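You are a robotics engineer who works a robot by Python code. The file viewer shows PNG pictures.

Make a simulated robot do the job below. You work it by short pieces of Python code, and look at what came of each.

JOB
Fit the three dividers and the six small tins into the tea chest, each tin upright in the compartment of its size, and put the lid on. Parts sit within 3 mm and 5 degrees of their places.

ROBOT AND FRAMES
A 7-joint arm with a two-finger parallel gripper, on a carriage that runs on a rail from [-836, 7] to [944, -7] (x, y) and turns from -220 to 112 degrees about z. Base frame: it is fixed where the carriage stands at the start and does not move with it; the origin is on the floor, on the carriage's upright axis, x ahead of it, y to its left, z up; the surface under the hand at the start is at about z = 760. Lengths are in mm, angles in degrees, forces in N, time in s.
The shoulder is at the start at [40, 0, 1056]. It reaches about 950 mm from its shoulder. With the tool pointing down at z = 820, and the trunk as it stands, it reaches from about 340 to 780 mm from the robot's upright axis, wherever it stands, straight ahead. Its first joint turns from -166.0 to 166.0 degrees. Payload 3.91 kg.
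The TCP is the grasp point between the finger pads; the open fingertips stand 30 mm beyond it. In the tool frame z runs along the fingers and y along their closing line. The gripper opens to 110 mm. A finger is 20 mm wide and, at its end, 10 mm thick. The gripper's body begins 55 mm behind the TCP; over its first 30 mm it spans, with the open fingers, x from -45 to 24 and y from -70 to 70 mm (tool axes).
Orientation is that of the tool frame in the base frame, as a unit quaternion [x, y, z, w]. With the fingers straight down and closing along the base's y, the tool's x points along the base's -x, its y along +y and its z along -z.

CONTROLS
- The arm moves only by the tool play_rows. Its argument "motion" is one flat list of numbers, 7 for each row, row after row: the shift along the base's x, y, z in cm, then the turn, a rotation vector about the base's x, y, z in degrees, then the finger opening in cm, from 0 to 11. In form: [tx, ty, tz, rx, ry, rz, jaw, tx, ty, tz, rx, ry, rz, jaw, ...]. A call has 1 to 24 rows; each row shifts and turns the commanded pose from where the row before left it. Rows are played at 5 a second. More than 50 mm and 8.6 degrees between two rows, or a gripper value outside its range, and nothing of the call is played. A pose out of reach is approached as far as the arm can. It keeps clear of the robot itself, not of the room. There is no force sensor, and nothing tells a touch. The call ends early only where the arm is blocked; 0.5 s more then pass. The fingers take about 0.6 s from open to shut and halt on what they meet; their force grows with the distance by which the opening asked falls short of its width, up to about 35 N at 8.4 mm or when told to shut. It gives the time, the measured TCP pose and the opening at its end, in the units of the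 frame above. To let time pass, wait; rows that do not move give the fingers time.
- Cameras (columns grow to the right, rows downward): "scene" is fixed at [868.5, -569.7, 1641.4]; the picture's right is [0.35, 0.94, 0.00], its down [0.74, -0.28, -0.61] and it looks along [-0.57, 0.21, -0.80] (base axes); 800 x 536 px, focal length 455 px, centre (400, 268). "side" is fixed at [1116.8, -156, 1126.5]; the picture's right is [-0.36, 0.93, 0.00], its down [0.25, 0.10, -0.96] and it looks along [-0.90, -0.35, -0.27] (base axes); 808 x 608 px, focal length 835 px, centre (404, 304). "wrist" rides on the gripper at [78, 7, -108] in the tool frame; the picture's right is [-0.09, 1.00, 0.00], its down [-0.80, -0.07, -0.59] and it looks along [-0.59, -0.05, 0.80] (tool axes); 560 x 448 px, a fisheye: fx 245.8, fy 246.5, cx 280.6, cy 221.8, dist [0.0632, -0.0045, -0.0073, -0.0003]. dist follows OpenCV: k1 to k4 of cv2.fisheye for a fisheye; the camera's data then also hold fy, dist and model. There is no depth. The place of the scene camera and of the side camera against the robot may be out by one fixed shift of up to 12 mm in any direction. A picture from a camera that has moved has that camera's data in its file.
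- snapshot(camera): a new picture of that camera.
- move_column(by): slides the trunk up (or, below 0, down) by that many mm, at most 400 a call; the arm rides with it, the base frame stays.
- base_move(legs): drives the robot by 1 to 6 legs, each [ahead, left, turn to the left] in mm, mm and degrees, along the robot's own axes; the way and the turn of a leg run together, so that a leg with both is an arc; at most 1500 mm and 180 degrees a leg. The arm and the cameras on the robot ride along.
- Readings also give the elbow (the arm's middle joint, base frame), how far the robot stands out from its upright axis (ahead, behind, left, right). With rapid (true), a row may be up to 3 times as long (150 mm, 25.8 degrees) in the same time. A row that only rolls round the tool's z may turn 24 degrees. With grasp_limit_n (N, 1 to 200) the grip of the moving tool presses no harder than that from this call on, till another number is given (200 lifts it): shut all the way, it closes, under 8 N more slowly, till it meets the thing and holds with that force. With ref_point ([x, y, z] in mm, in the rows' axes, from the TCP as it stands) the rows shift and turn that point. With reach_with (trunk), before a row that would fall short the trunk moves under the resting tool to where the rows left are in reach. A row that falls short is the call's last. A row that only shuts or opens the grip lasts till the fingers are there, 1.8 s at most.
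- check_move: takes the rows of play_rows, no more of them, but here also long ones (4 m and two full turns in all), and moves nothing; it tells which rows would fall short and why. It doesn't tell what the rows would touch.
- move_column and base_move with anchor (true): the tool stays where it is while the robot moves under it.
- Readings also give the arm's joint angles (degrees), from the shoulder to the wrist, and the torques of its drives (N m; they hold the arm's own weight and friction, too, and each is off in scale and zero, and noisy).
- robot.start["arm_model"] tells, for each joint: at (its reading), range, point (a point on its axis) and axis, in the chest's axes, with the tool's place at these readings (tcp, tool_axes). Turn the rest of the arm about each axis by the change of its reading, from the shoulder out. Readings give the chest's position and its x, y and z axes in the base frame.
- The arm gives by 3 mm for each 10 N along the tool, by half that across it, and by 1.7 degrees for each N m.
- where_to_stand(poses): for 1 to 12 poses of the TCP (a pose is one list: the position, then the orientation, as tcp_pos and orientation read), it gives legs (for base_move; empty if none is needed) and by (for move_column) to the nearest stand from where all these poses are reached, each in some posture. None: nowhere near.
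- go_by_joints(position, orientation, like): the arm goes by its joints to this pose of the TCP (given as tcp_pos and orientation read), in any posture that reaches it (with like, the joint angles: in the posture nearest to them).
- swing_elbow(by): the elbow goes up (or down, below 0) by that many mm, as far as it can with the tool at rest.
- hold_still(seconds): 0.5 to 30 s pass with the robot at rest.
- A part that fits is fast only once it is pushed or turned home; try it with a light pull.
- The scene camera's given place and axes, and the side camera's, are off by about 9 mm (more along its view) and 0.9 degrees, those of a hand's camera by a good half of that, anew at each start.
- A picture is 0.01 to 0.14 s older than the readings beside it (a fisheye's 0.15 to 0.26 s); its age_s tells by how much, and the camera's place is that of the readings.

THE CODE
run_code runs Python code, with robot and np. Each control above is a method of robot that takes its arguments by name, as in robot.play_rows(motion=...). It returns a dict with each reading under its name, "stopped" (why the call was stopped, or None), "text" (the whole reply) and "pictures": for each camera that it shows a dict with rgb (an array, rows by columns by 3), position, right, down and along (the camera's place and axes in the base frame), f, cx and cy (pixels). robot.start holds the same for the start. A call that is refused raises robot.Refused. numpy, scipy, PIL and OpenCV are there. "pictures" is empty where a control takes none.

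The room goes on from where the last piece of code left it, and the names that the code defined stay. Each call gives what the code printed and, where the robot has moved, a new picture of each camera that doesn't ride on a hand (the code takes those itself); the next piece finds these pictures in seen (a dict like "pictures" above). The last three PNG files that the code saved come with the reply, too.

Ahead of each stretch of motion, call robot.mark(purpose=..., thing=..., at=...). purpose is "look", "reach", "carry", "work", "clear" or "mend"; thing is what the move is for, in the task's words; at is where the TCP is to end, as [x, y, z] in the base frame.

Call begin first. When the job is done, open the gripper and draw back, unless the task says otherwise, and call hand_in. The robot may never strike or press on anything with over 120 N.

Request:
begin()

```text
The code runs in /workdir/runs/start0.
time_s: 0.0
tcp_pos: [-269.8, -452.2, 1076.9]
orientation: [0.0, 1.0, 0.0, 0.0]
opening: 110.2
joint angles: [120.3, 26.0, -5.8, 85.9, 2.7, 68.2, -126.5]
joint torques: [0.14, -23.38, -0.43, -5.87, -0.08, -0.01, 0.02]
elbow: [-63.4, -171.8, 1379.8]
trunk travel left (down, up): [-501.0, 89.0]
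robot x, y, heading: [0.7, -0.5, 0.3]
stands out: [1155.0, 1046.0, 220.0, 522.0]
chest position: [0.6, 0.3, 1055.3]
chest axes: [[1.0, 0.0, 0.0], [0.0, 1.0, 0.0], [0.0, 0.0, 1.0]]
at 0 s; pictures: scene, side
```

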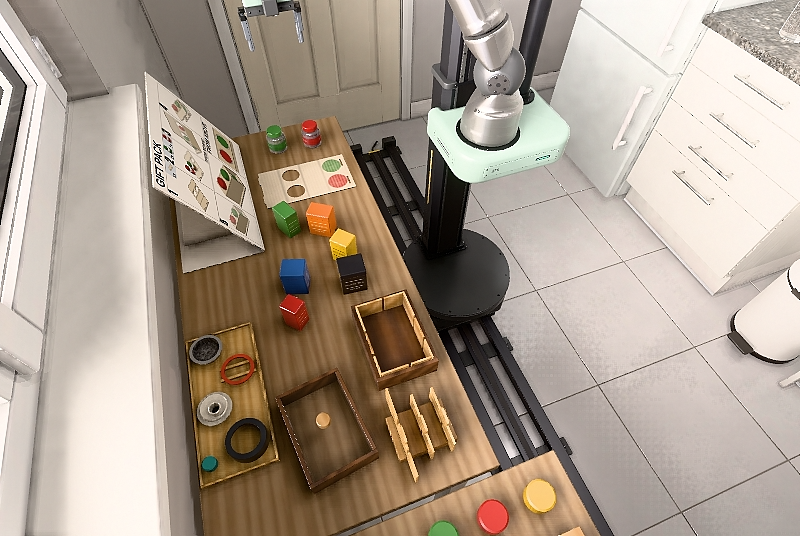

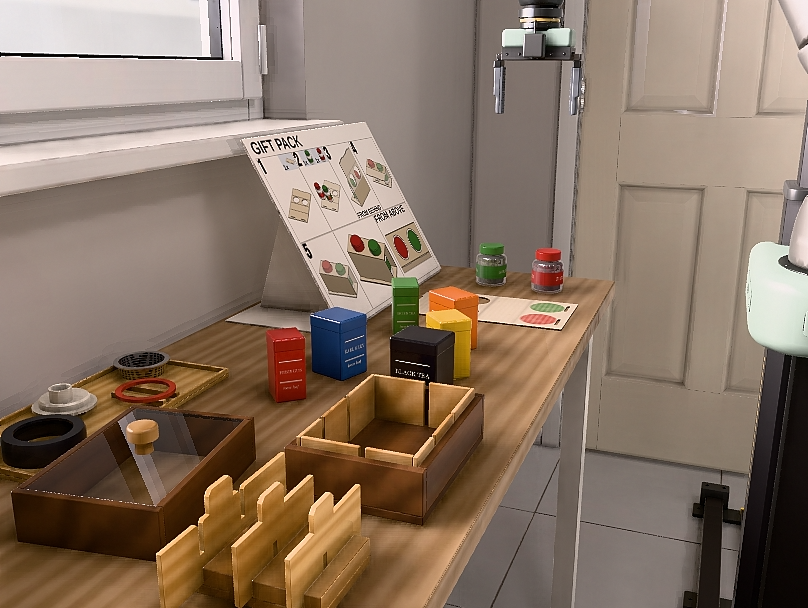

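```python
from PIL import Image
import numpy as np, json
s=robot.start
for k,v in s.items():
    if k!='pictures': print(k, v)
for k,p in s['pictures'].items():
    print(k,{a:(b if a!='rgb' else b.shape) for a,b in p.items()})
def crop(p,box,sc,name):
    im=Image.fromarray(p['rgb']).crop(box)
    im=im.resize((im.width*sc,im.height*sc),Image.BICUBIC); im.save(name)
crop(s['pictures']['scene'],(260,270,480,500),5,'a.png')
crop(s['pictures']['side'],(130,350,510,608),3,'b.png')
w=robot.snapshot(camera='wrist')
print(w.keys())
p=w['pictures']['wrist']; print({a:(b if a!='rgb' else b.shape) for a,b in p.items()})
crop(p,(0,0,560,448),2,'c.png')
```

```text
stopped None
text time_s: 0.0
tcp_pos: [-269.8, -452.2, 1076.9]
orientation: [0.0, 1.0, 0.0, 0.0]
opening: 110.2
joint angles: [120.3, 26.0, -5.8, 85.9, 2.7, 68.2, -126.5]
joint torques: [0.14, -23.38, -0.43, -5.87, -0.08, -0.01, 0.02]
elbow: [-63.4, -171.8, 1379.8]
trunk travel left (down, up): [-501.0, 89.0]
robot x, y, heading: [0.7, -0.5, 0.3]
stands out: [1155.0, 1046.0, 220.0, 522.0]
chest position: [0.6, 0.3, 1055.3]
chest axes: [[1.0, 0.0, 0.0], [0.0, 1.0, 0.0], [0.0, 0.0, 1.0]]
time_s 0.0
tcp_pos [-269.8, -452.2, 1076.9]
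orientation [0.0, 1.0, 0.0, 0.0]
opening 110.2
joint angles [120.3, 26.0, -5.8, 85.9, 2.7, 68.2, -126.5]
joint torques [0.14, -23.38, -0.43, -5.87, -0.08, -0.01, 0.02]
elbow [-63.4, -171.8, 1379.8]
trunk travel left (down, up) [-501.0, 89.0]
robot x, y, heading [0.7, -0.5, 0.3]
stands out [1155.0, 1046.0, 220.0, 522.0]
chest position [0.6, 0.3, 1055.3]
chest axes [[1.0, 0.0, 0.0], [0.0, 1.0, 0.0], [0.0, 0.0, 1.0]]
arm_model {'at': [120.3, 26.03, -5.8, 85.89, 2.72, 68.2, -126.5], 'range': [[-164.0, 164.0], [-84.0, 118.0], [-147.0, 147.0], [2.0, 147.0], [-164.0, 164.0], [-115.0, 115.0], [-172.0, 172.0]], 'point': [[40.0, 0.0, -160.0], [40.0, 0.0, 0.0], [14.8, -43.2, 102.4], [-64.5, -171.2, 324.9], [-135.0, -269.5, 317.3], [-270.3, -452.2, 226.4], [-270.3, -452.2, 156.4]], 'axis': [[0.0, 0.0, -1.0], [0.8634, -0.5045, 0.0], [-0.2214, -0.3789, 0.8986], [0.8133, -0.5802, -0.0443], [-0.5526, -0.7462, -0.3711], [0.8037, -0.595, -0.0003], [-0.0004, -0.0001, -1.0]], 'slides': [False, False, False, False, False, False, False], 'tcp': [-270.4, -452.2, 21.4], 'tool_axes': [[-1.0, 0.0002, 0.0004], [0.0002, 1.0, -0.0001], [-0.0004, -0.0001, -1.0]]}
scene {'position': array([ 868.5, -569.7, 1641.4]), 'right': array([0.3535, 0.9354, 0.    ]), 'down': array([ 0.7445, -0.2814, -0.6054]), 'along': array([-0.5663,  0.214 , -0.7959]), 'f': 454.8, 'cx': 400.0, 'cy': 268.0, 'age_s': 0.08, 'rgb': (536, 800, 3)}
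wrist {'position': array([-348.2, -445.8, 1186.8]), 'right': array([ 0.0885,  0.9961, -0.0028]), 'down': array([ 0.8014, -0.0696,  0.5939]), 'along': array([ 0.5914, -0.0548, -0.8045]), 'f': 245.8, 'cx': 280.6, 'cy': 221.8, 'fy': 246.5, 'dist': array([ 0.0632, -0.0045, -0.0073, -0.0003]), 'model': 'fisheye', 'age_s': 0.164, 'rgb': (448, 560, 3)}
side {'position': array([1116.8, -156. , 1126.5]), 'right': array([-0.3638,  0.9315,  0.    ]), 'down': array([ 0.2526,  0.0987, -0.9625]), 'along': array([-0.8966, -0.3502, -0.2712]), 'f': 835.2, 'cx': 404.0, 'cy': 304.0, 'age_s': 0.073, 'rgb': (608, 808, 3)}
dict_keys(['stopped', 'text', 'taken', 'pictures'])
{'position': array([-348.2, -445.8, 1186.8]), 'right': array([ 0.0885,  0.9961, -0.0028]), 'down': array([ 0.8014, -0.0696,  0.5939]), 'along': array([ 0.5914, -0.0548, -0.8045]), 'f': 245.8, 'cx': 280.6, 'cy': 221.8, 'fy': 246.5, 'dist': array([ 0.0632, -0.0045, -0.0073, -0.0003]), 'model': 'fisheye', 'age_s': 0.164, 'rgb': (448, 560, 3)}
at 0 s; pictures: a.png, b.png, c.png
```

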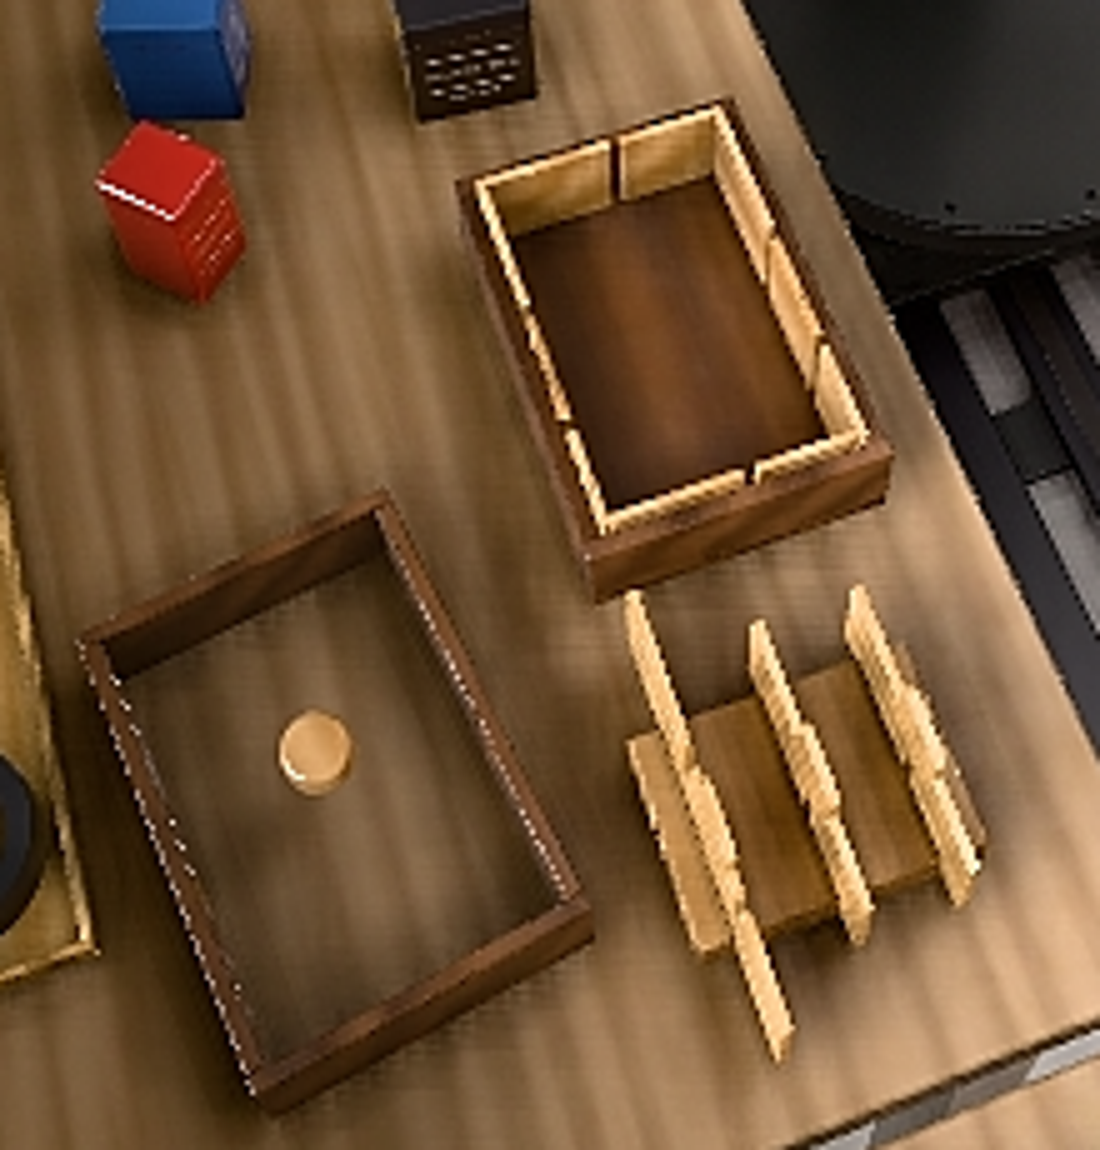

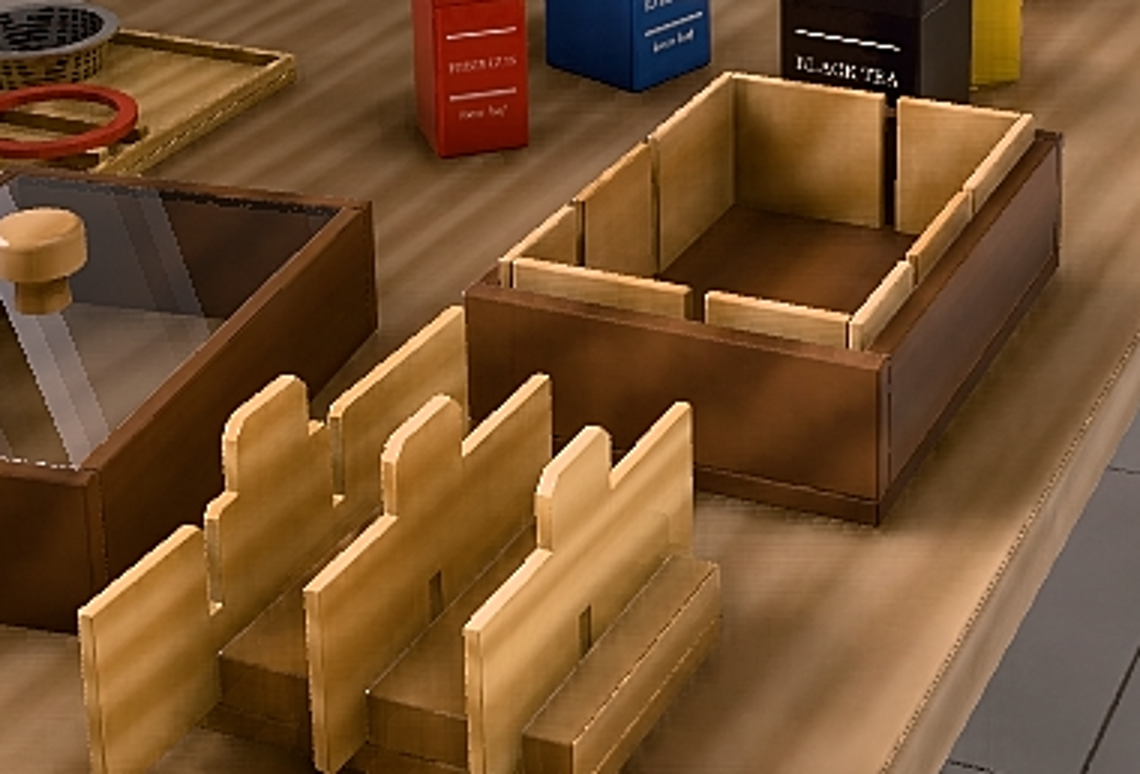

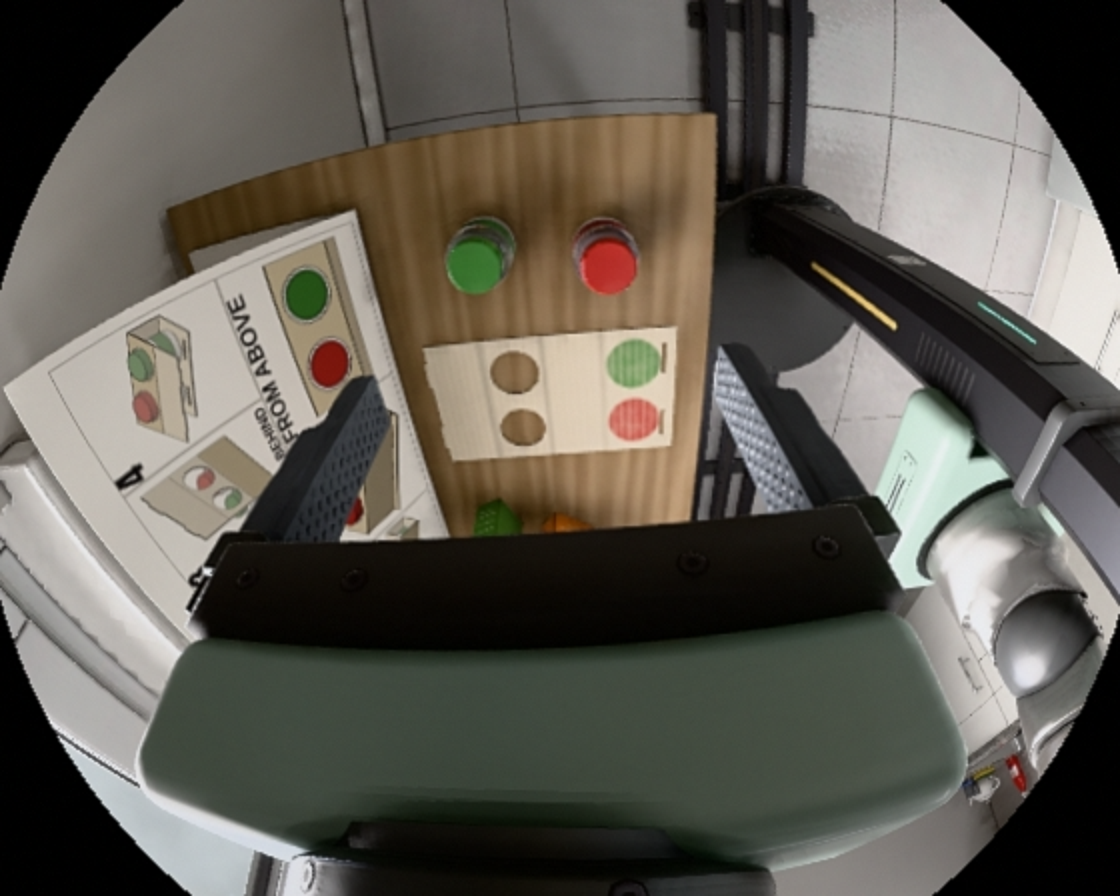

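```python
import cv2
from PIL import ImageDraw
from scipy.spatial.transform import Rotation as Rot
from scipy.optimize import least_squares
np.set_printoptions(precision=2,suppress=True,linewidth=160)
def camR(p): return np.array([p['right'],p['down'],p['along']],float)
def proj(p,X):
    X=np.atleast_2d(np.array(X,float))
    c=(X-p['position'])@camR(p).T
    if p.get('model')=='fisheye':
        r=np.hypot(c[:,0],c[:,1]); th=np.arctan2(r,c[:,2]); k=p['dist']
        td=th*(1+k[0]*th**2+k[1]*th**4+k[2]*th**6+k[3]*th**8)
        s=td/np.maximum(r,1e-9)
        return np.stack([p['cx']+p['f']*c[:,0]*s,p['cy']+p['fy']*c[:,1]*s],1)
    return np.stack([p['cx']+p['f']*c[:,0]/c[:,2],p['cy']+p['f']*c[:,1]/c[:,2]],1)
def ray(p,uv):
    u,v=uv
    if p.get('model')=='fisheye':
        x=(u-p['cx'])/p['f']; y=(v-p['cy'])/p['fy']; td=np.hypot(x,y); k=p['dist']; th=td
        for _ in range(20):
            f=th*(1+k[0]*th**2+k[1]*th**4+k[2]*th**6+k[3]*th**8)-td
            th-=f/(1+3*k[0]*th**2+5*k[1]*th**4+7*k[2]*th**6+9*k[3]*th**8)
        s=np.sin(th)/max(td,1e-9); c=np.array([x*s,y*s,np.cos(th)])
    else:
        c=np.array([(u-p['cx'])/p['f'],(v-p['cy'])/p['f'],1.])
    d=np.linalg.solve(camR(p),c); return d/np.linalg.norm(d)
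def onz(p,uv,z):
    d=ray(p,uv); return p['position']+d*(z-p['position'][2])/d[2]
def tri(obs):
    A=np.zeros((3,3));b=np.zeros(3)
    for p,uv in obs:
        d=ray(p,uv); M=np.eye(3)-np.outer(d,d); A+=M; b+=M@p['position']
    X=np.linalg.solve(A,b)
    return X,[proj(p,X)[0]-np.array(uv) for p,uv in obs]
def zoom(p,box,sc,name,pts=None,lines=None,step=10,gain=1.0,gamma=1.0):
    # pixel centre convention: pixel i has coordinate i
    a=p['rgb'].astype(float)/255
    a=np.clip(a*gain,0,1)**gamma
    im=Image.fromarray((a*255).astype(np.uint8)).crop(box)
    im=im.resize((int(im.width*sc),int(im.height*sc)),Image.BICUBIC)
    d=ImageDraw.Draw(im)
    T=lambda u,v:((u-box[0]+.5)*sc,(v-box[1]+.5)*sc)
    if step:
        for u in range(-(-box[0]//step)*step,box[2],step):
            x,_=T(u,0); d.line([(x,0),(x,8)],fill=(0,255,255)); d.text((x+2,8),str(u),fill=(0,255,255))
        for v in range(-(-box[1]//step)*step,box[3],step):
            _,y=T(0,v); d.line([(0,y),(8,y)],fill=(0,255,255)); d.text((10,y-5),str(v),fill=(0,255,255))
    if pts is not None:
        for u,v in pts:
            x,y=T(u,v); d.ellipse([x-2,y-2,x+2,y+2],fill=(255,0,255))
    if lines is not None:
        for L in lines:
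            d.line([T(*q) for q in L],fill=(0,255,0),width=1)
    im.save(name)
    return im
S0=robot.start['pictures']['scene']; D0=robot.start['pictures']['side']; W0=p
zoom(S0,(340,280,450,400),9,'a.png')
zoom(D0,(275,360,495,535),5,'b.png')
zoom(S0,(260,190,380,340),7,'c.png')
```

```text
at 0 s; pictures: a.png, b.png, c.png
```

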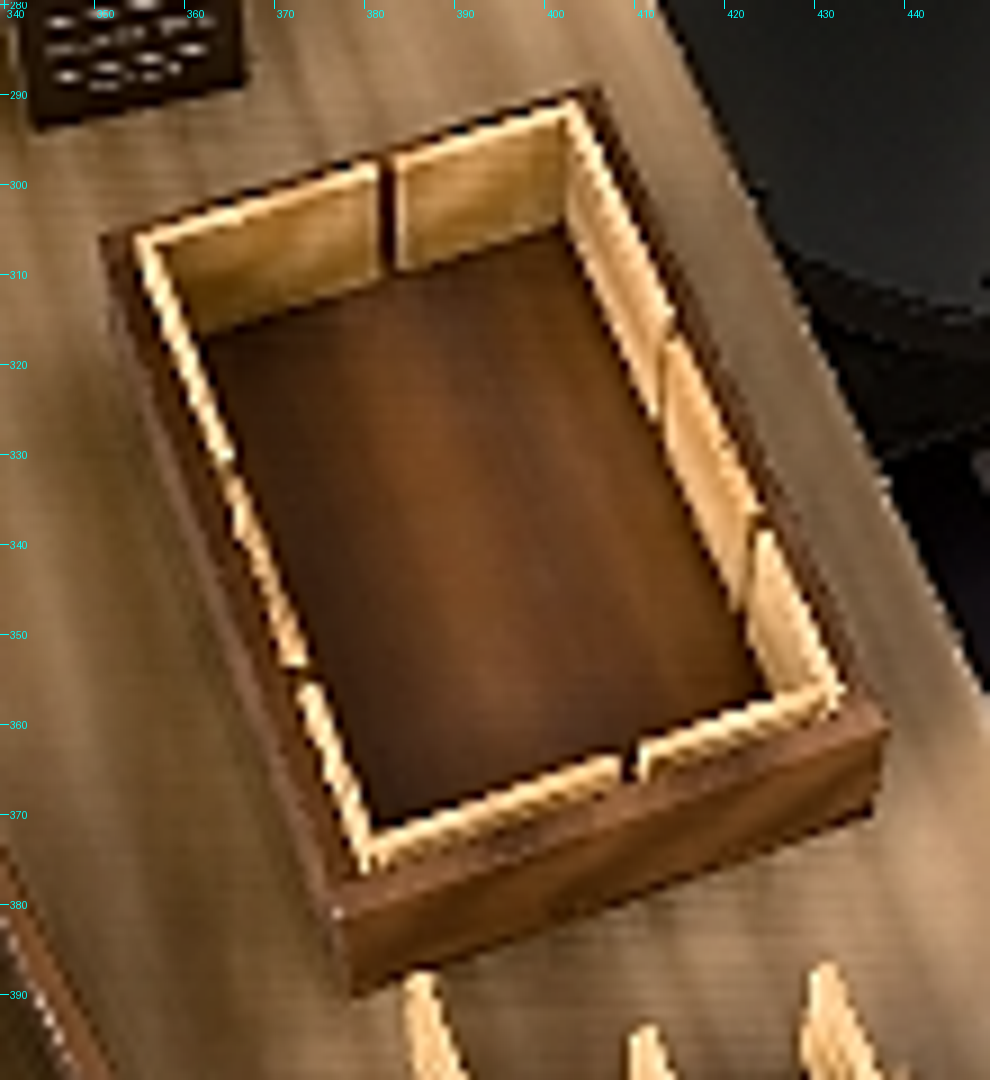

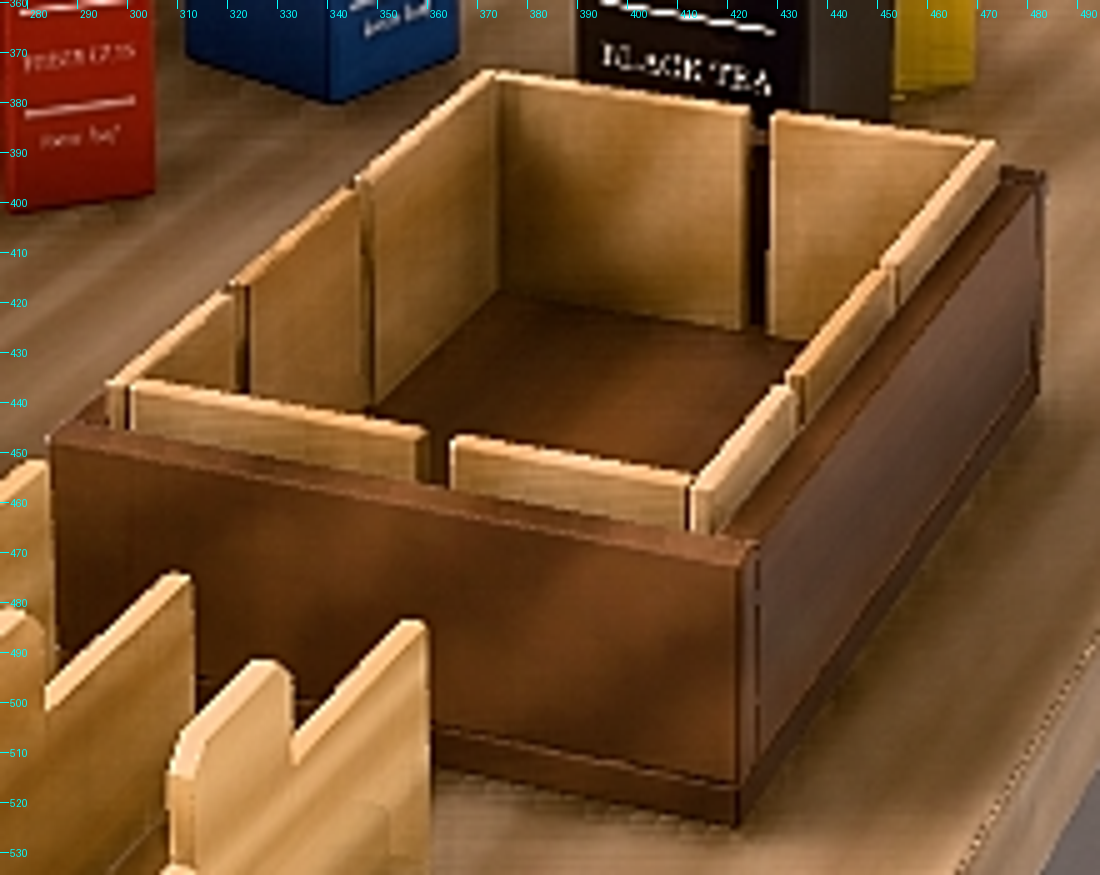

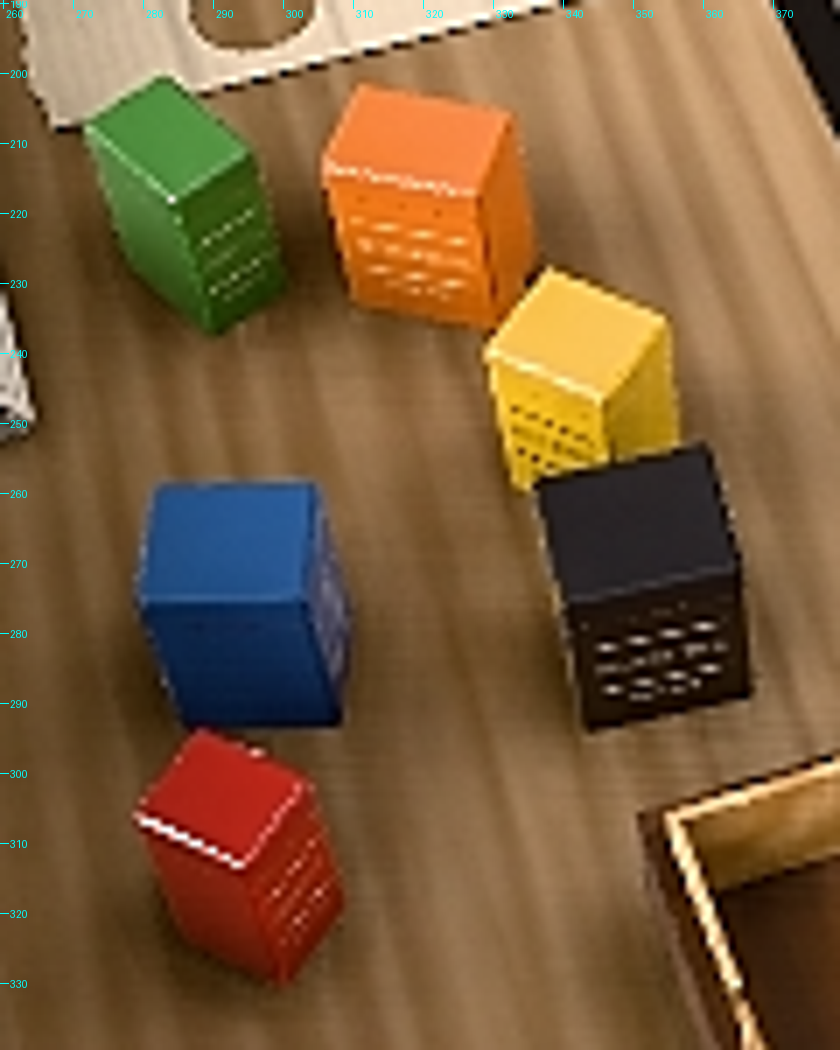

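```python
def Z(box,sc): return lambda x,y:(box[0]+x/sc-.5,box[1]+y/sc-.5)
za=Z((340,280),9); zb=Z((275,360),5); zc=Z((260,190),7)
pairs={'lin_far_left':(za(140,238),zb(487,72)),'lin_far_right':(za(575,100),zb(995,143)),'lin_near_right':(za(845,690),zb(705,488)),'lin_near_left':(za(365,858),zb(108,383)),
'out_near_right_top':(za(890,728),zb(752,548)),'out_near_left_top':(za(338,915),zb(48,438)),'out_far_right_top':(za(597,88),zb(1047,175)),'out_near_right_bot':(za(873,812),zb(745,825)),
'slot_far':(za(386,160),zb(760,110)),'slot_near':(za(630,755),zb(440,433)),'floor_far_left':(za(195,340),zb(500,288)),'redbot':(zc(283,985),zb(8,212))}
for k,(a,b) in pairs.items():
    X,r=tri([(S0,a),(D0,b)]); print(k,X,r)
for nm,c in {'green':[(88,125),(163,75),(252,152),(173,202)],'orange':[(322,165),(360,85),(512,110),(476,195)],'yellow':[(485,350),(550,268),(668,318),(602,398)],'black':[(535,482),(708,445),(740,565),(562,602)],'blue':[(138,600),(157,483),(318,483),(305,600)],'red':[(137,818),(202,732),(308,780),(243,866)]}.items():
    P=np.array([onz(S0,zc(*q),825) for q in c]); print(nm,P.mean(0),[round(float(np.linalg.norm(P[i]-P[(i+1)%4])),1) for i in range(4)],[round(float(np.degrees(np.arctan2(*(P[(i+1)%4]-P[i])[1::-1]))),1) for i in range(4)])
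zoom(S0,(375,375,470,490),9,'a.png')
zoom(D0,(145,440,385,608),5,'b.png')
zoom(D0,(255,265,495,410),5,'c.png')
```

```text
lin_far_left [ 352.39 -482.03  820.04] [array([-2.4,  3.7]), array([ 7.87, -3.95])]
lin_far_right [ 350.37 -371.47  819.02] [array([-2.35,  3.26]), array([ 7.62, -4.06])]
lin_near_right [ 517.46 -371.56  818.53] [array([-2.31,  3.73]), array([ 9.18, -4.68])]
lin_near_left [ 518.37 -482.83  819.22] [array([-2.25,  4.16]), array([ 9.25, -4.34])]
out_near_right_top [ 524.96 -362.43  811.68] [array([-1.75,  2.8 ]), array([ 7.04, -3.55])]
out_near_left_top [ 524.78 -491.47  810.05] [array([-2.23,  4.24]), array([ 9.41, -4.38])]
out_far_right_top [ 343.22 -362.71  810.5 ] [array([-2.24,  3.08]), array([ 7.26, -3.86])]
out_near_right_bot [ 522.47 -362.62  759.94] [array([-2.03,  3.43]), array([ 8.65, -4.43])]
slot_far [ 352.08 -420.75  820.16] [array([-2.49,  3.64]), array([ 8.13, -4.25])]
slot_near [ 515.37 -420.99  818.86] [array([-2.18,  3.74]), array([ 8.77, -4.32])]
floor_far_left [ 358.73 -474.7   775.55] [array([-2.78,  4.46]), array([ 9.64, -4.9 ])]
redbot [ 335.41 -607.77  763.36] [array([-2.59,  4.41]), array([ 8.76, -4.06])]
green [  11.84 -557.17  825.  ] [34.2, 54.2, 34.5, 52.4] [117.2, 23.5, -65.7, -156.9]
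orange [  43.4  -474.11  825.  ] [41.0, 57.6, 42.9, 57.9] [147.0, 56.5, -32.7, -125.3]
yellow [ 152.2  -446.94  825.  ] [41.9, 48.0, 40.8, 46.3] [132.5, 40.7, -50.0, -137.9]
black [ 237.54 -451.57  825.  ] [58.0, 51.3, 57.9, 50.4] [84.9, -6.2, -96.0, 174.0]
blue [ 198.2 -576.6  825. ] [47.6, 52.7, 47.6, 53.2] [161.0, 69.3, -18.4, -110.7]
red [ 294.77 -600.27  825.  ] [34.8, 39.2, 34.4, 38.4] [133.7, 42.5, -47.6, -136.9]
at 0 s; pictures: a.png, b.png, c.png
```

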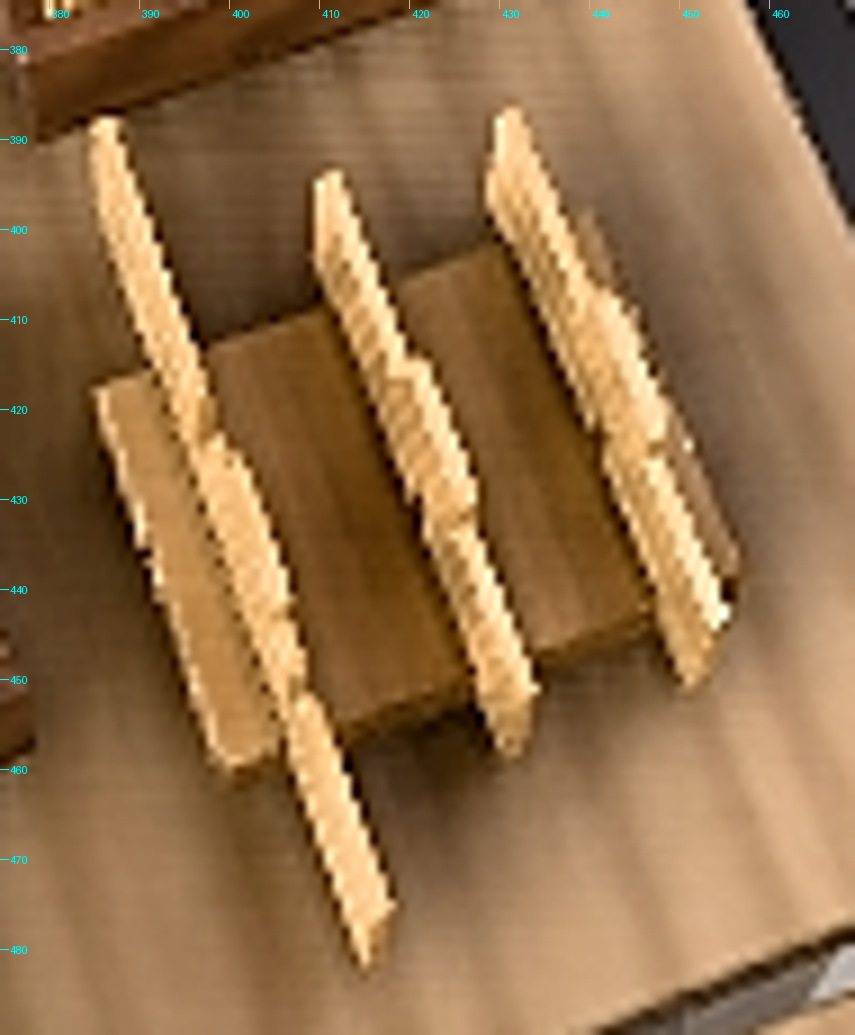

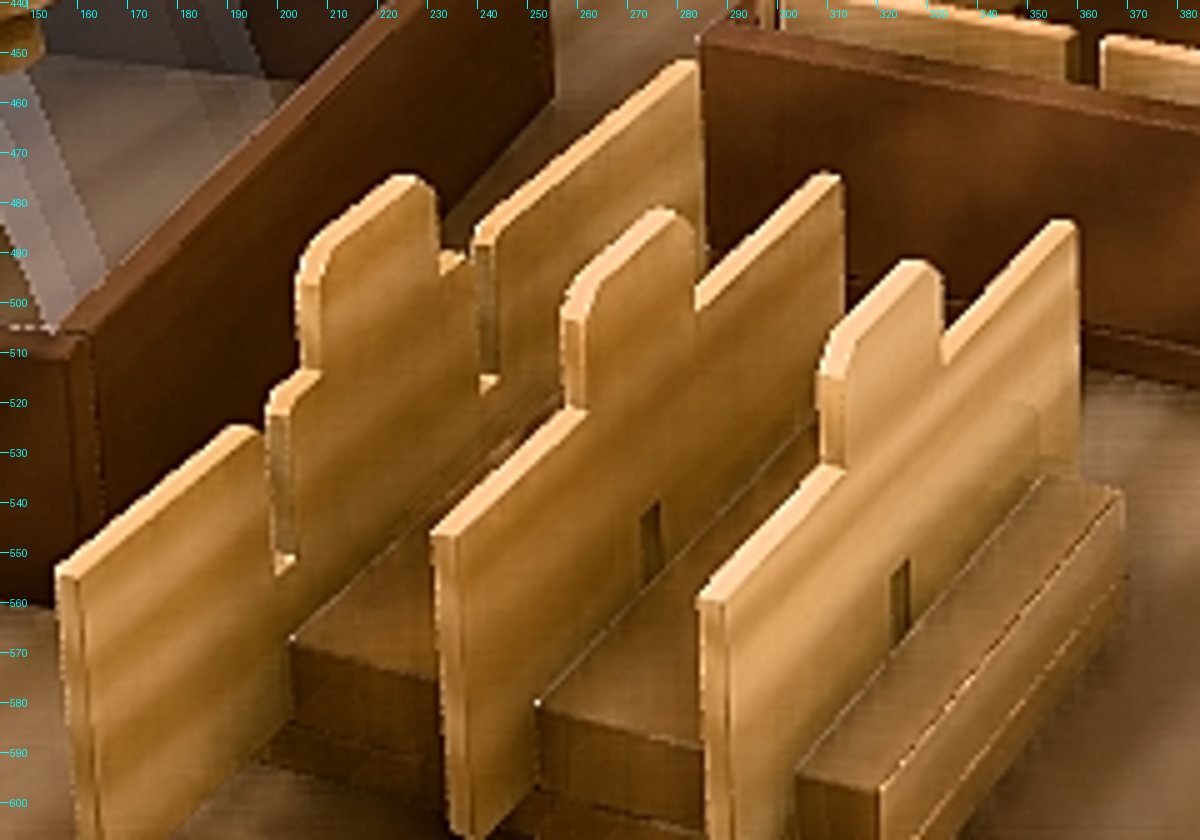

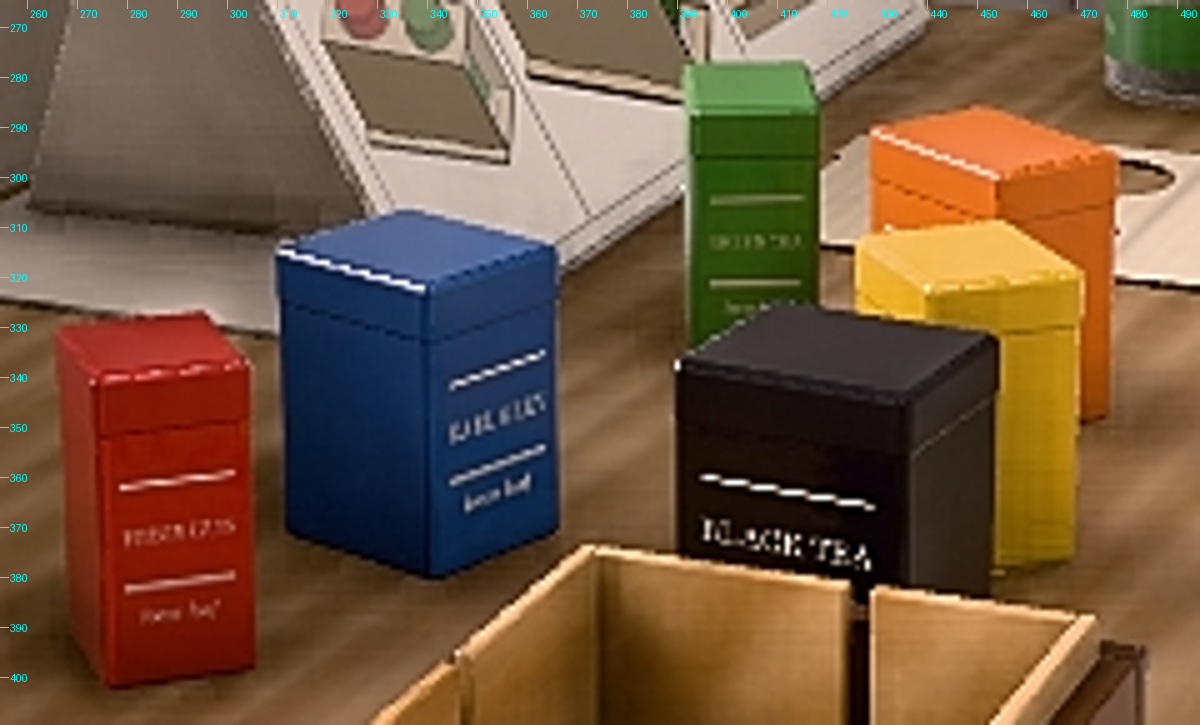

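```python
za2=Z((375,375),9); zb2=Z((145,440),5); zc2=Z((255,265),5)
pairs2={'L_far':(za2(106,118),zb2(688,61)),'L_near':(za2(385,908),zb2(67,572)),'A_far':(za2(330,170),zb2(828,175)),'A_near':(za2(530,688),zb2(446,537)),'B_far':(za2(512,108),zb2(1064,222)),'B_near':(za2(720,618),zb2(713,598)),
'red_top':(zc(243,866),zc2(250,362)),'red_top2':(zc(137,818),zc2(98,380)),'blue_top':(zc(305,600),zc2(428,290)),'black_top':(zc(740,565),zc2(905,402)),'black_top2':(zc(562,602),zc2(677,366)),'green_top':(zc(252,152),zc2(820,112))}
for k,(a,b) in pairs2.items():
    X,r=tri([(S0,a),(D0,b)]); print(k,X,r)
    pairs2[k]=(a,b,X)
# notch positions along each divider from the side camera
def onplane(p,uv,P0,n):
    d=ray(p,uv); return p['position']+d*((np.array(P0)-p['position'])@n)/(d@n)
for nm,pts in {'L':{'far':(688,61),'n1a':(485,238),'n1b':(455,255),'n1bot':(490,385),'tab_a':(420,178),'tab_b':(308,275),'tabfoot':(310,372),'n2a':(280,408),'n2b':(243,428),'near':(67,572)},'A':{'far':(828,175),'tab_a':(690,225),'tab_b':(575,315),'notch':(645,510),'near':(446,537)},'B':{'far':(1064,222),'tab_a':(935,270),'tab_b':(833,372),'notch':(893,565),'near':(713,598)}}.items():
    a=onz(D0,zb2(*pts['far']),815); b=onz(D0,zb2(*pts['near']),815); u=(b-a)/np.linalg.norm(b-a); n=np.cross(u,[0,0,1.])
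    print(nm,a,b,np.linalg.norm(b-a))
    for k,q in pts.items():
        X=onplane(D0,zb2(*q),a,n); print('  ',k,round((X-a)@u,1),round(X[2],1))
print(onz(S0,(323,420),835), tri([(S0,(323,420)),(D0,(142,425))]))
def Rdown(yaw): return Rot.from_euler('z',yaw,degrees=True)*Rot.from_quat([0,1,0,0])
print(robot.where_to_stand(poses=[[12,-557,860,*Rdown(20).as_quat()],[620,-470,850,0,1,0,0],[570,-600,860,0,1,0,0],[380,-400,860,*Rdown(90).as_quat()],[620,-400,930,0,1,0,0]])['text'])
```

```text
L_far [ 546.62 -480.42  817.59] [array([-2.34,  4.55]), array([10.2 , -4.76])]
L_near [ 711.19 -482.61  815.9 ] [array([-1.9,  5.6]), array([13.38, -5.91])]
A_far [ 573.15 -440.32  816.51] [array([-2.29,  4.45]), array([10.43, -5.  ])]
A_near [ 683.49 -441.5   814.49] [array([-2.02,  5.11]), array([12.47, -5.82])]
B_far [ 573.38 -399.21  816.04] [array([-2.24,  4.1 ]), array([10.  , -4.95])]
B_near [ 683.59 -401.01  814.15] [array([-1.9 ,  4.48]), array([11.36, -5.51])]
red_top [ 319.85 -594.79  831.02] [array([ 1.73, -2.53]), array([-5.13,  2.14])]
red_top2 [ 296.9  -632.3   821.42] [array([-2.16,  3.43]), array([ 6.58, -2.97])]
blue_top [ 248.86 -567.33  838.23] [array([-2.61,  3.92]), array([ 7.64, -3.79])]
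black_top [ 281.4  -435.71  836.15] [array([-2.52,  3.55]), array([ 7.63, -4.06])]
black_top2 [ 275.92 -492.26  836.17] [array([-2.55,  3.73]), array([ 7.67, -3.96])]
green_top [  51.92 -540.08  837.78] [array([-2.58,  3.54]), array([ 6.7 , -3.65])]
L [ 553.13 -486.71  815.  ] [ 719.22 -487.48  815.  ] 166.08548322073744
   far 0.0 815.0
   n1a 63.4 813.4
   n1b 71.8 814.6
   n1bot 64.4 788.3
   tab_a 79.7 831.5
   tab_b 109.0 830.1
   tabfoot 110.2 815.0
   n2a 117.8 813.3
   n2b 126.6 814.9
   near 166.1 815.0
A [ 581.27 -445.54  815.  ] [ 693.54 -445.03  815.  ] 112.2675194287741
   far 0.0 815.0
   tab_a 43.9 827.9
   tab_b 77.0 830.1
   notch 60.6 789.4
   near 112.3 815.0
B [ 581.86 -404.    815.  ] [ 693.28 -404.22  815.  ] 111.4195598680869
   far 0.0 815.0
   tab_a 44.6 829.2
   tab_b 76.4 829.7
   notch 60.4 789.9
   near 111.4 815.0
[ 563.67 -600.71  835.  ] (array([ 568.65, -606.66,  830.07]), [array([-2.16,  4.74]), array([ 9.76, -3.83])])
legs: [[229.7, -1.8, 0.0]]
by: 0.0
at 0 s; pictures: scene, side
```

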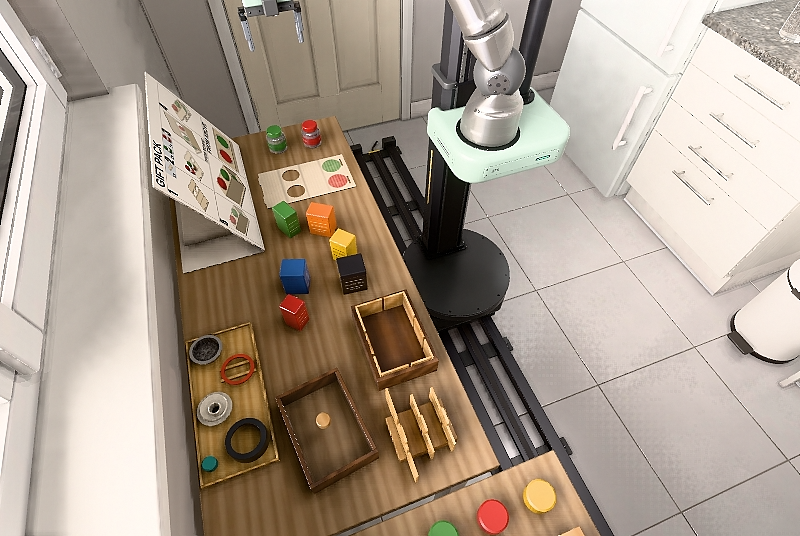

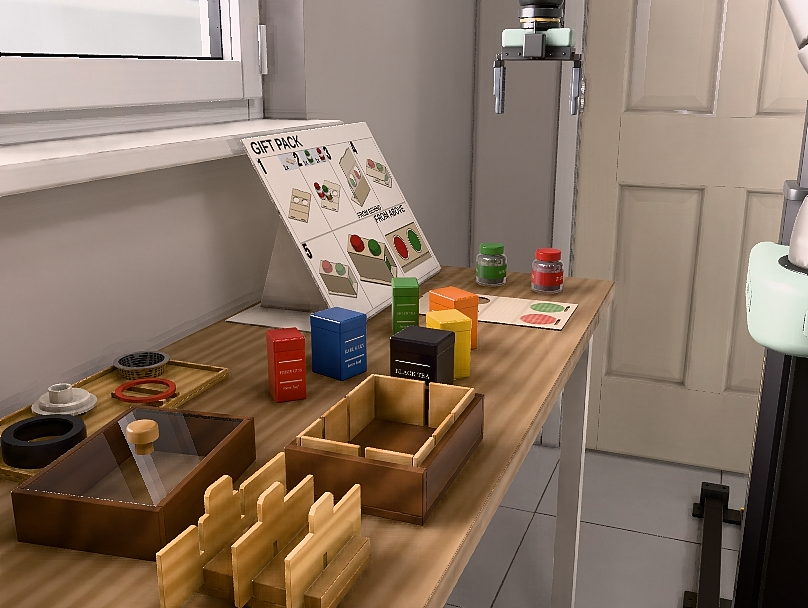

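```python
import pickle
VIEWS=[]
def snap(tag,st,cams=('wrist',),n=1):
    out={}
    for c in cams:
        ims=[]
        for i in range(n):
            q=robot.snapshot(camera=c)['pictures'][c]; ims.append(q['rgb'].astype(np.float32))
        q=dict(q); q['f32']=np.mean(ims,0); q['rgb']=np.clip(q['f32']+.5,0,255).astype(np.uint8)
        q['cam']=c;q['tag']=tag;q['tcp']=np.array(st['tcp_pos'],float);q['quat']=np.array(st['orientation'],float);q['open']=st['opening']
        VIEWS.append(q); out[c]=q
    return out
def show(st):
    print({k:st[k] for k in ('time_s','tcp_pos','orientation','opening','joint angles','stopped')})
V0=snap('start',robot.start,('wrist','scene','side'),n=4)
robot.mark(purpose='reach',thing='long divider',at=[640,-482,850])
st=robot.base_move(legs=[[220,-1.7,0]])
print(st['text'])
V1=snap('v1',st,n=3)
zoom(V1['wrist'],(0,0,560,448),2,'c.png',step=50)
```

```text
time_s: 1.8
tcp_pos: [-50.5, -453.8, 1077.5]
orientation: [0.0, 1.0, 0.0, 0.0]
opening: 110.2
joint angles: [120.3, 26.0, -5.8, 85.9, 2.7, 68.2, -126.5]
joint torques: [0.02, -23.28, -0.11, -6.01, 0.02, 0.07, -0.02]
elbow: [151.3, -175.4, 1382.3]
trunk travel left (down, up): [-501.0, 89.0]
robot x, y, heading: [220.1, -5.5, -0.0]
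stands out: [936.0, 1266.0, 220.0, 522.0]
chest position: [220.5, -2.3, 1055.1]
chest axes: [[1.0, 0.0, 0.0], [0.0, 1.0, 0.0], [0.0, 0.0, 1.0]]
at 2 s; pictures: scene, side, c.png
```

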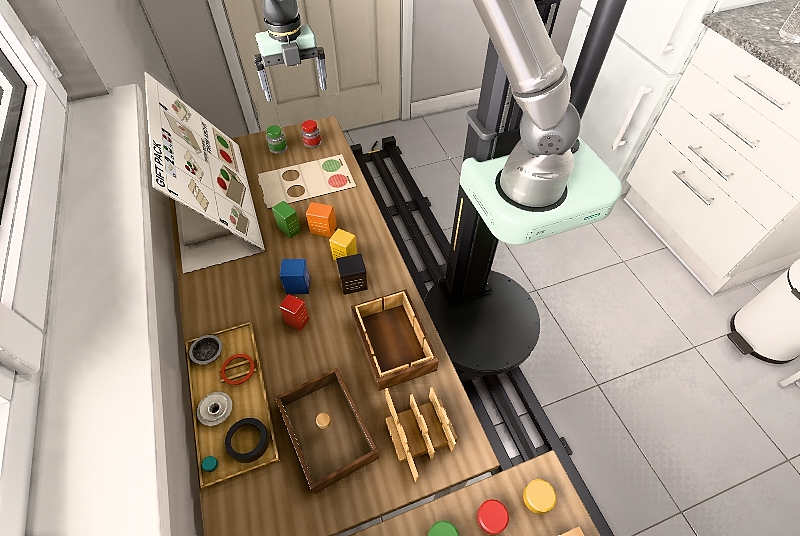

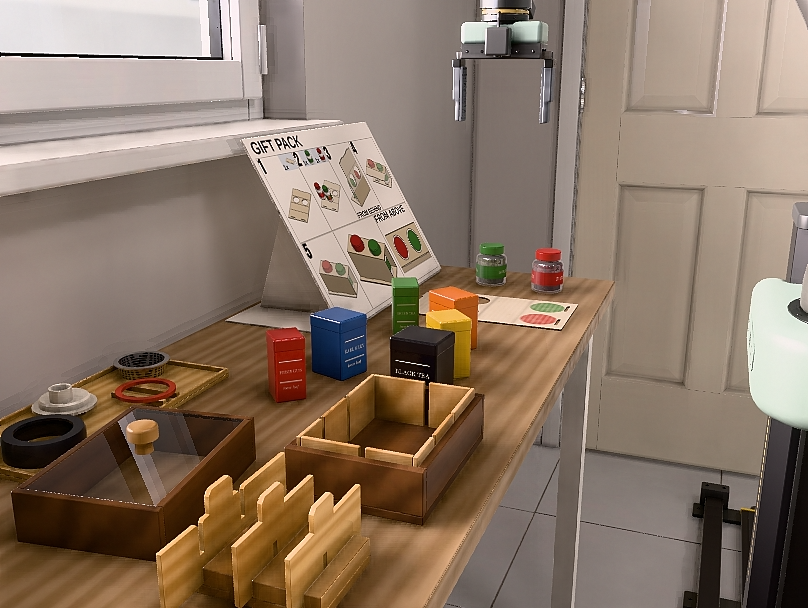

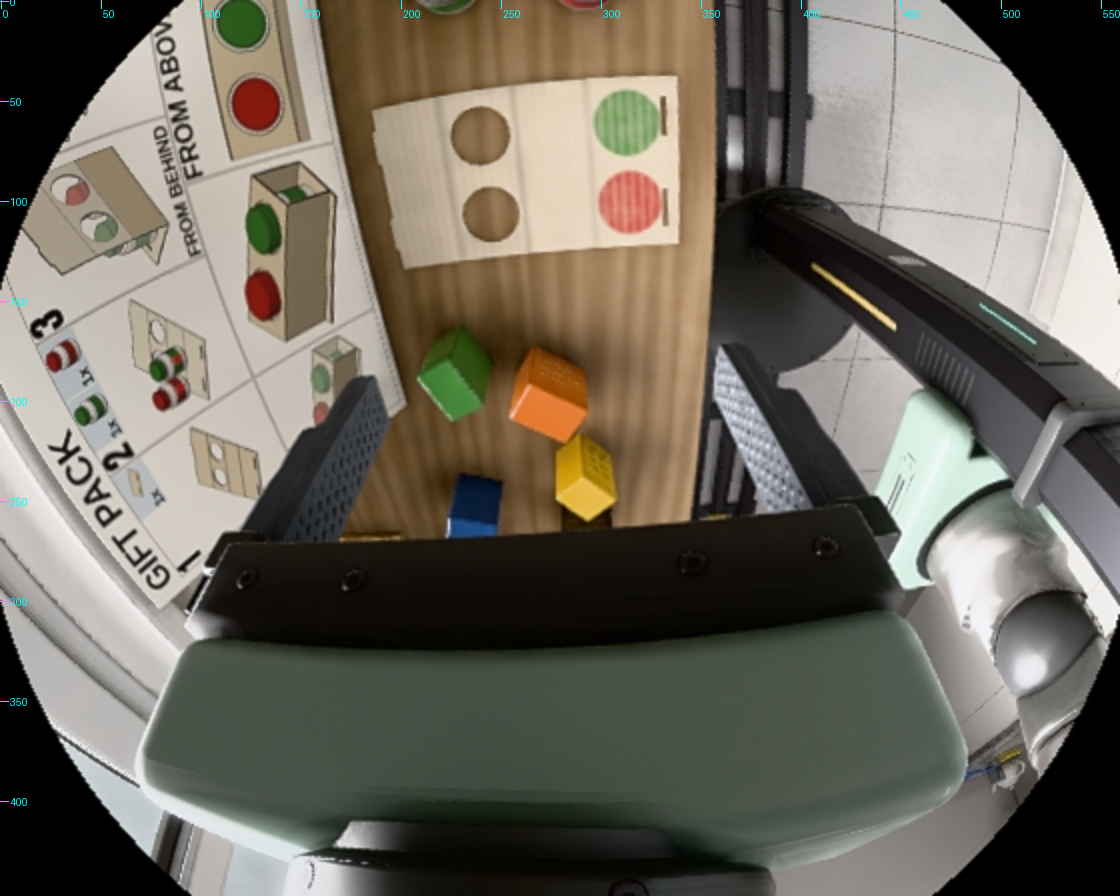

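```python
for V in (V0,V1):
    q=V['wrist']; print(q['position']-q['tcp'],q['right'],q['down'],q['along'])
CMD={'p':np.array([-50.0,-453.9,1077.2]),'R':Rdown(0),'jaw':110.}
def plan(wps,vmax=45.,amax=22.,wmax=8.):
    """wps: list of (pos, Rot or None, jaw mm or None); smooth timing along the polyline"""
    P=[CMD['p']];R=[CMD['R']];J=[CMD['jaw']]
    for p,r,j in wps:
        P.append(np.array(p,float));R.append(r if r is not None else R[-1]);J.append(j if j is not None else J[-1])
    L=[max(np.linalg.norm(P[i+1]-P[i]),np.degrees((R[i+1]*R[i].inv()).magnitude())/wmax*vmax,1e-3) for i in range(len(P)-1)]
    S=np.r_[0,np.cumsum(L)]; tot=S[-1]
    n=1
    while True:
        v=np.minimum(vmax,amax*np.minimum(np.arange(1,n+1),np.arange(n,0,-1)))
        if v.sum()>=tot-1e-6: break
        n+=1
    s=np.cumsum(v)*tot/v.sum(); out=[]
    for x in s:
        i=min(np.searchsorted(S,x-1e-9,side='right')-1,len(L)-1); t=min((x-S[i])/L[i],1)
        out.append((P[i]+t*(P[i+1]-P[i]),Rot.from_rotvec((R[i+1]*R[i].inv()).as_rotvec()*t)*R[i],J[i]+t*(J[i+1]-J[i])))
    return out
def rows_of(poses):
    p,r=CMD['p'],CMD['R'];m=[]
    for P,R,J in poses:
        m+= [*((P-p)/10),*np.degrees((R*r.inv()).as_rotvec()),float(np.clip(J/10,0,11))]; p,r=P,R
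    return [float(x) for x in m]
LOG=[]
def play(poses,**kw):
    global st
    for i in range(0,len(poses),24):
        ch=poses[i:i+24]
        st=robot.play_rows(motion=rows_of(ch),**kw)
        CMD['p'],CMD['R'],CMD['jaw']=ch[-1]
        LOG.append((CMD['p'].copy(),CMD['R'],st))
        e=np.array(st['tcp_pos'])-CMD['p']; er=np.degrees((Rot.from_quat(st['orientation'])*CMD['R'].inv()).as_rotvec())
        print('t',st['time_s'],'tcp',st['tcp_pos'],'err',e,er,'open',st['opening'],'stop',st['stopped'])
        if st['stopped']: print(st['text']); break
    return st
def go(wps,vmax=45.,amax=22.,wmax=8.,**kw): return play(plan(wps,vmax,amax,wmax),**kw)
go([([115,-485,950],None,None)])
V2=snap('v2',st,n=3)
go([([275,-490,915],None,None)])
V3=snap('v3',st,n=3)
print(st['text'])
for V in (V2,V3):
    q=V['wrist']; print(q['position']-q['tcp'],q['right'],q['down'],q['along'])
zoom(V2['wrist'],(0,0,560,448),2,'a.png',step=50)
zoom(V3['wrist'],(0,0,560,448),2,'b.png',step=50)
```

```text
[-78.4   6.4 109.9] [ 0.09  1.   -0.  ] [ 0.8  -0.07  0.59] [ 0.59 -0.05 -0.8 ]
[-77.6   6.2 108.2] [0.09 1.   0.  ] [ 0.8  -0.07  0.59] [ 0.59 -0.05 -0.8 ]
t 3.5 tcp [114.6, -483.4, 950.1] err [-0.4  1.6  0.1] [0.   0.11 0.  ] open 110.2 stop None
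t 5.6 tcp [273.7, -491.8, 915.1] err [-1.3 -1.8  0.1] [0. 0. 0.] open 110.2 stop None
time_s: 5.6
tcp_pos: [273.7, -491.8, 915.1]
orientation: [0.0, 1.0, 0.0, 0.0]
opening: 110.2
joint angles: [87.0, 30.1, -1.8, 108.7, 1.3, 41.2, -89.5]
joint torques: [0.17, -22.39, 0.07, -4.59, 0.0, 0.05, -0.03]
elbow: [271.7, -224.2, 1365.6]
joints allow a turn about the tool's z of: [310.0, -120.0]
trunk travel left (down, up): [-501.0, 89.0]
robot x, y, heading: [219.6, -2.9, 0.2]
stands out: [935.0, 1267.0, 220.0, 559.0]
chest position: [221.0, -2.3, 1055.1]
chest axes: [[1.0, 0.0, 0.0001], [0.0, 1.0, 0.0001], [-0.0001, -0.0001, 1.0]]
[-76.7   5.4 107.5] [ 0.09  1.   -0.  ] [ 0.8  -0.07  0.59] [ 0.59 -0.05 -0.8 ]
[-77.9   7.4 109. ] [ 0.09  1.   -0.  ] [ 0.8  -0.07  0.59] [ 0.59 -0.05 -0.8 ]
at 6 s; pictures: scene, side, a.png, b.png
```

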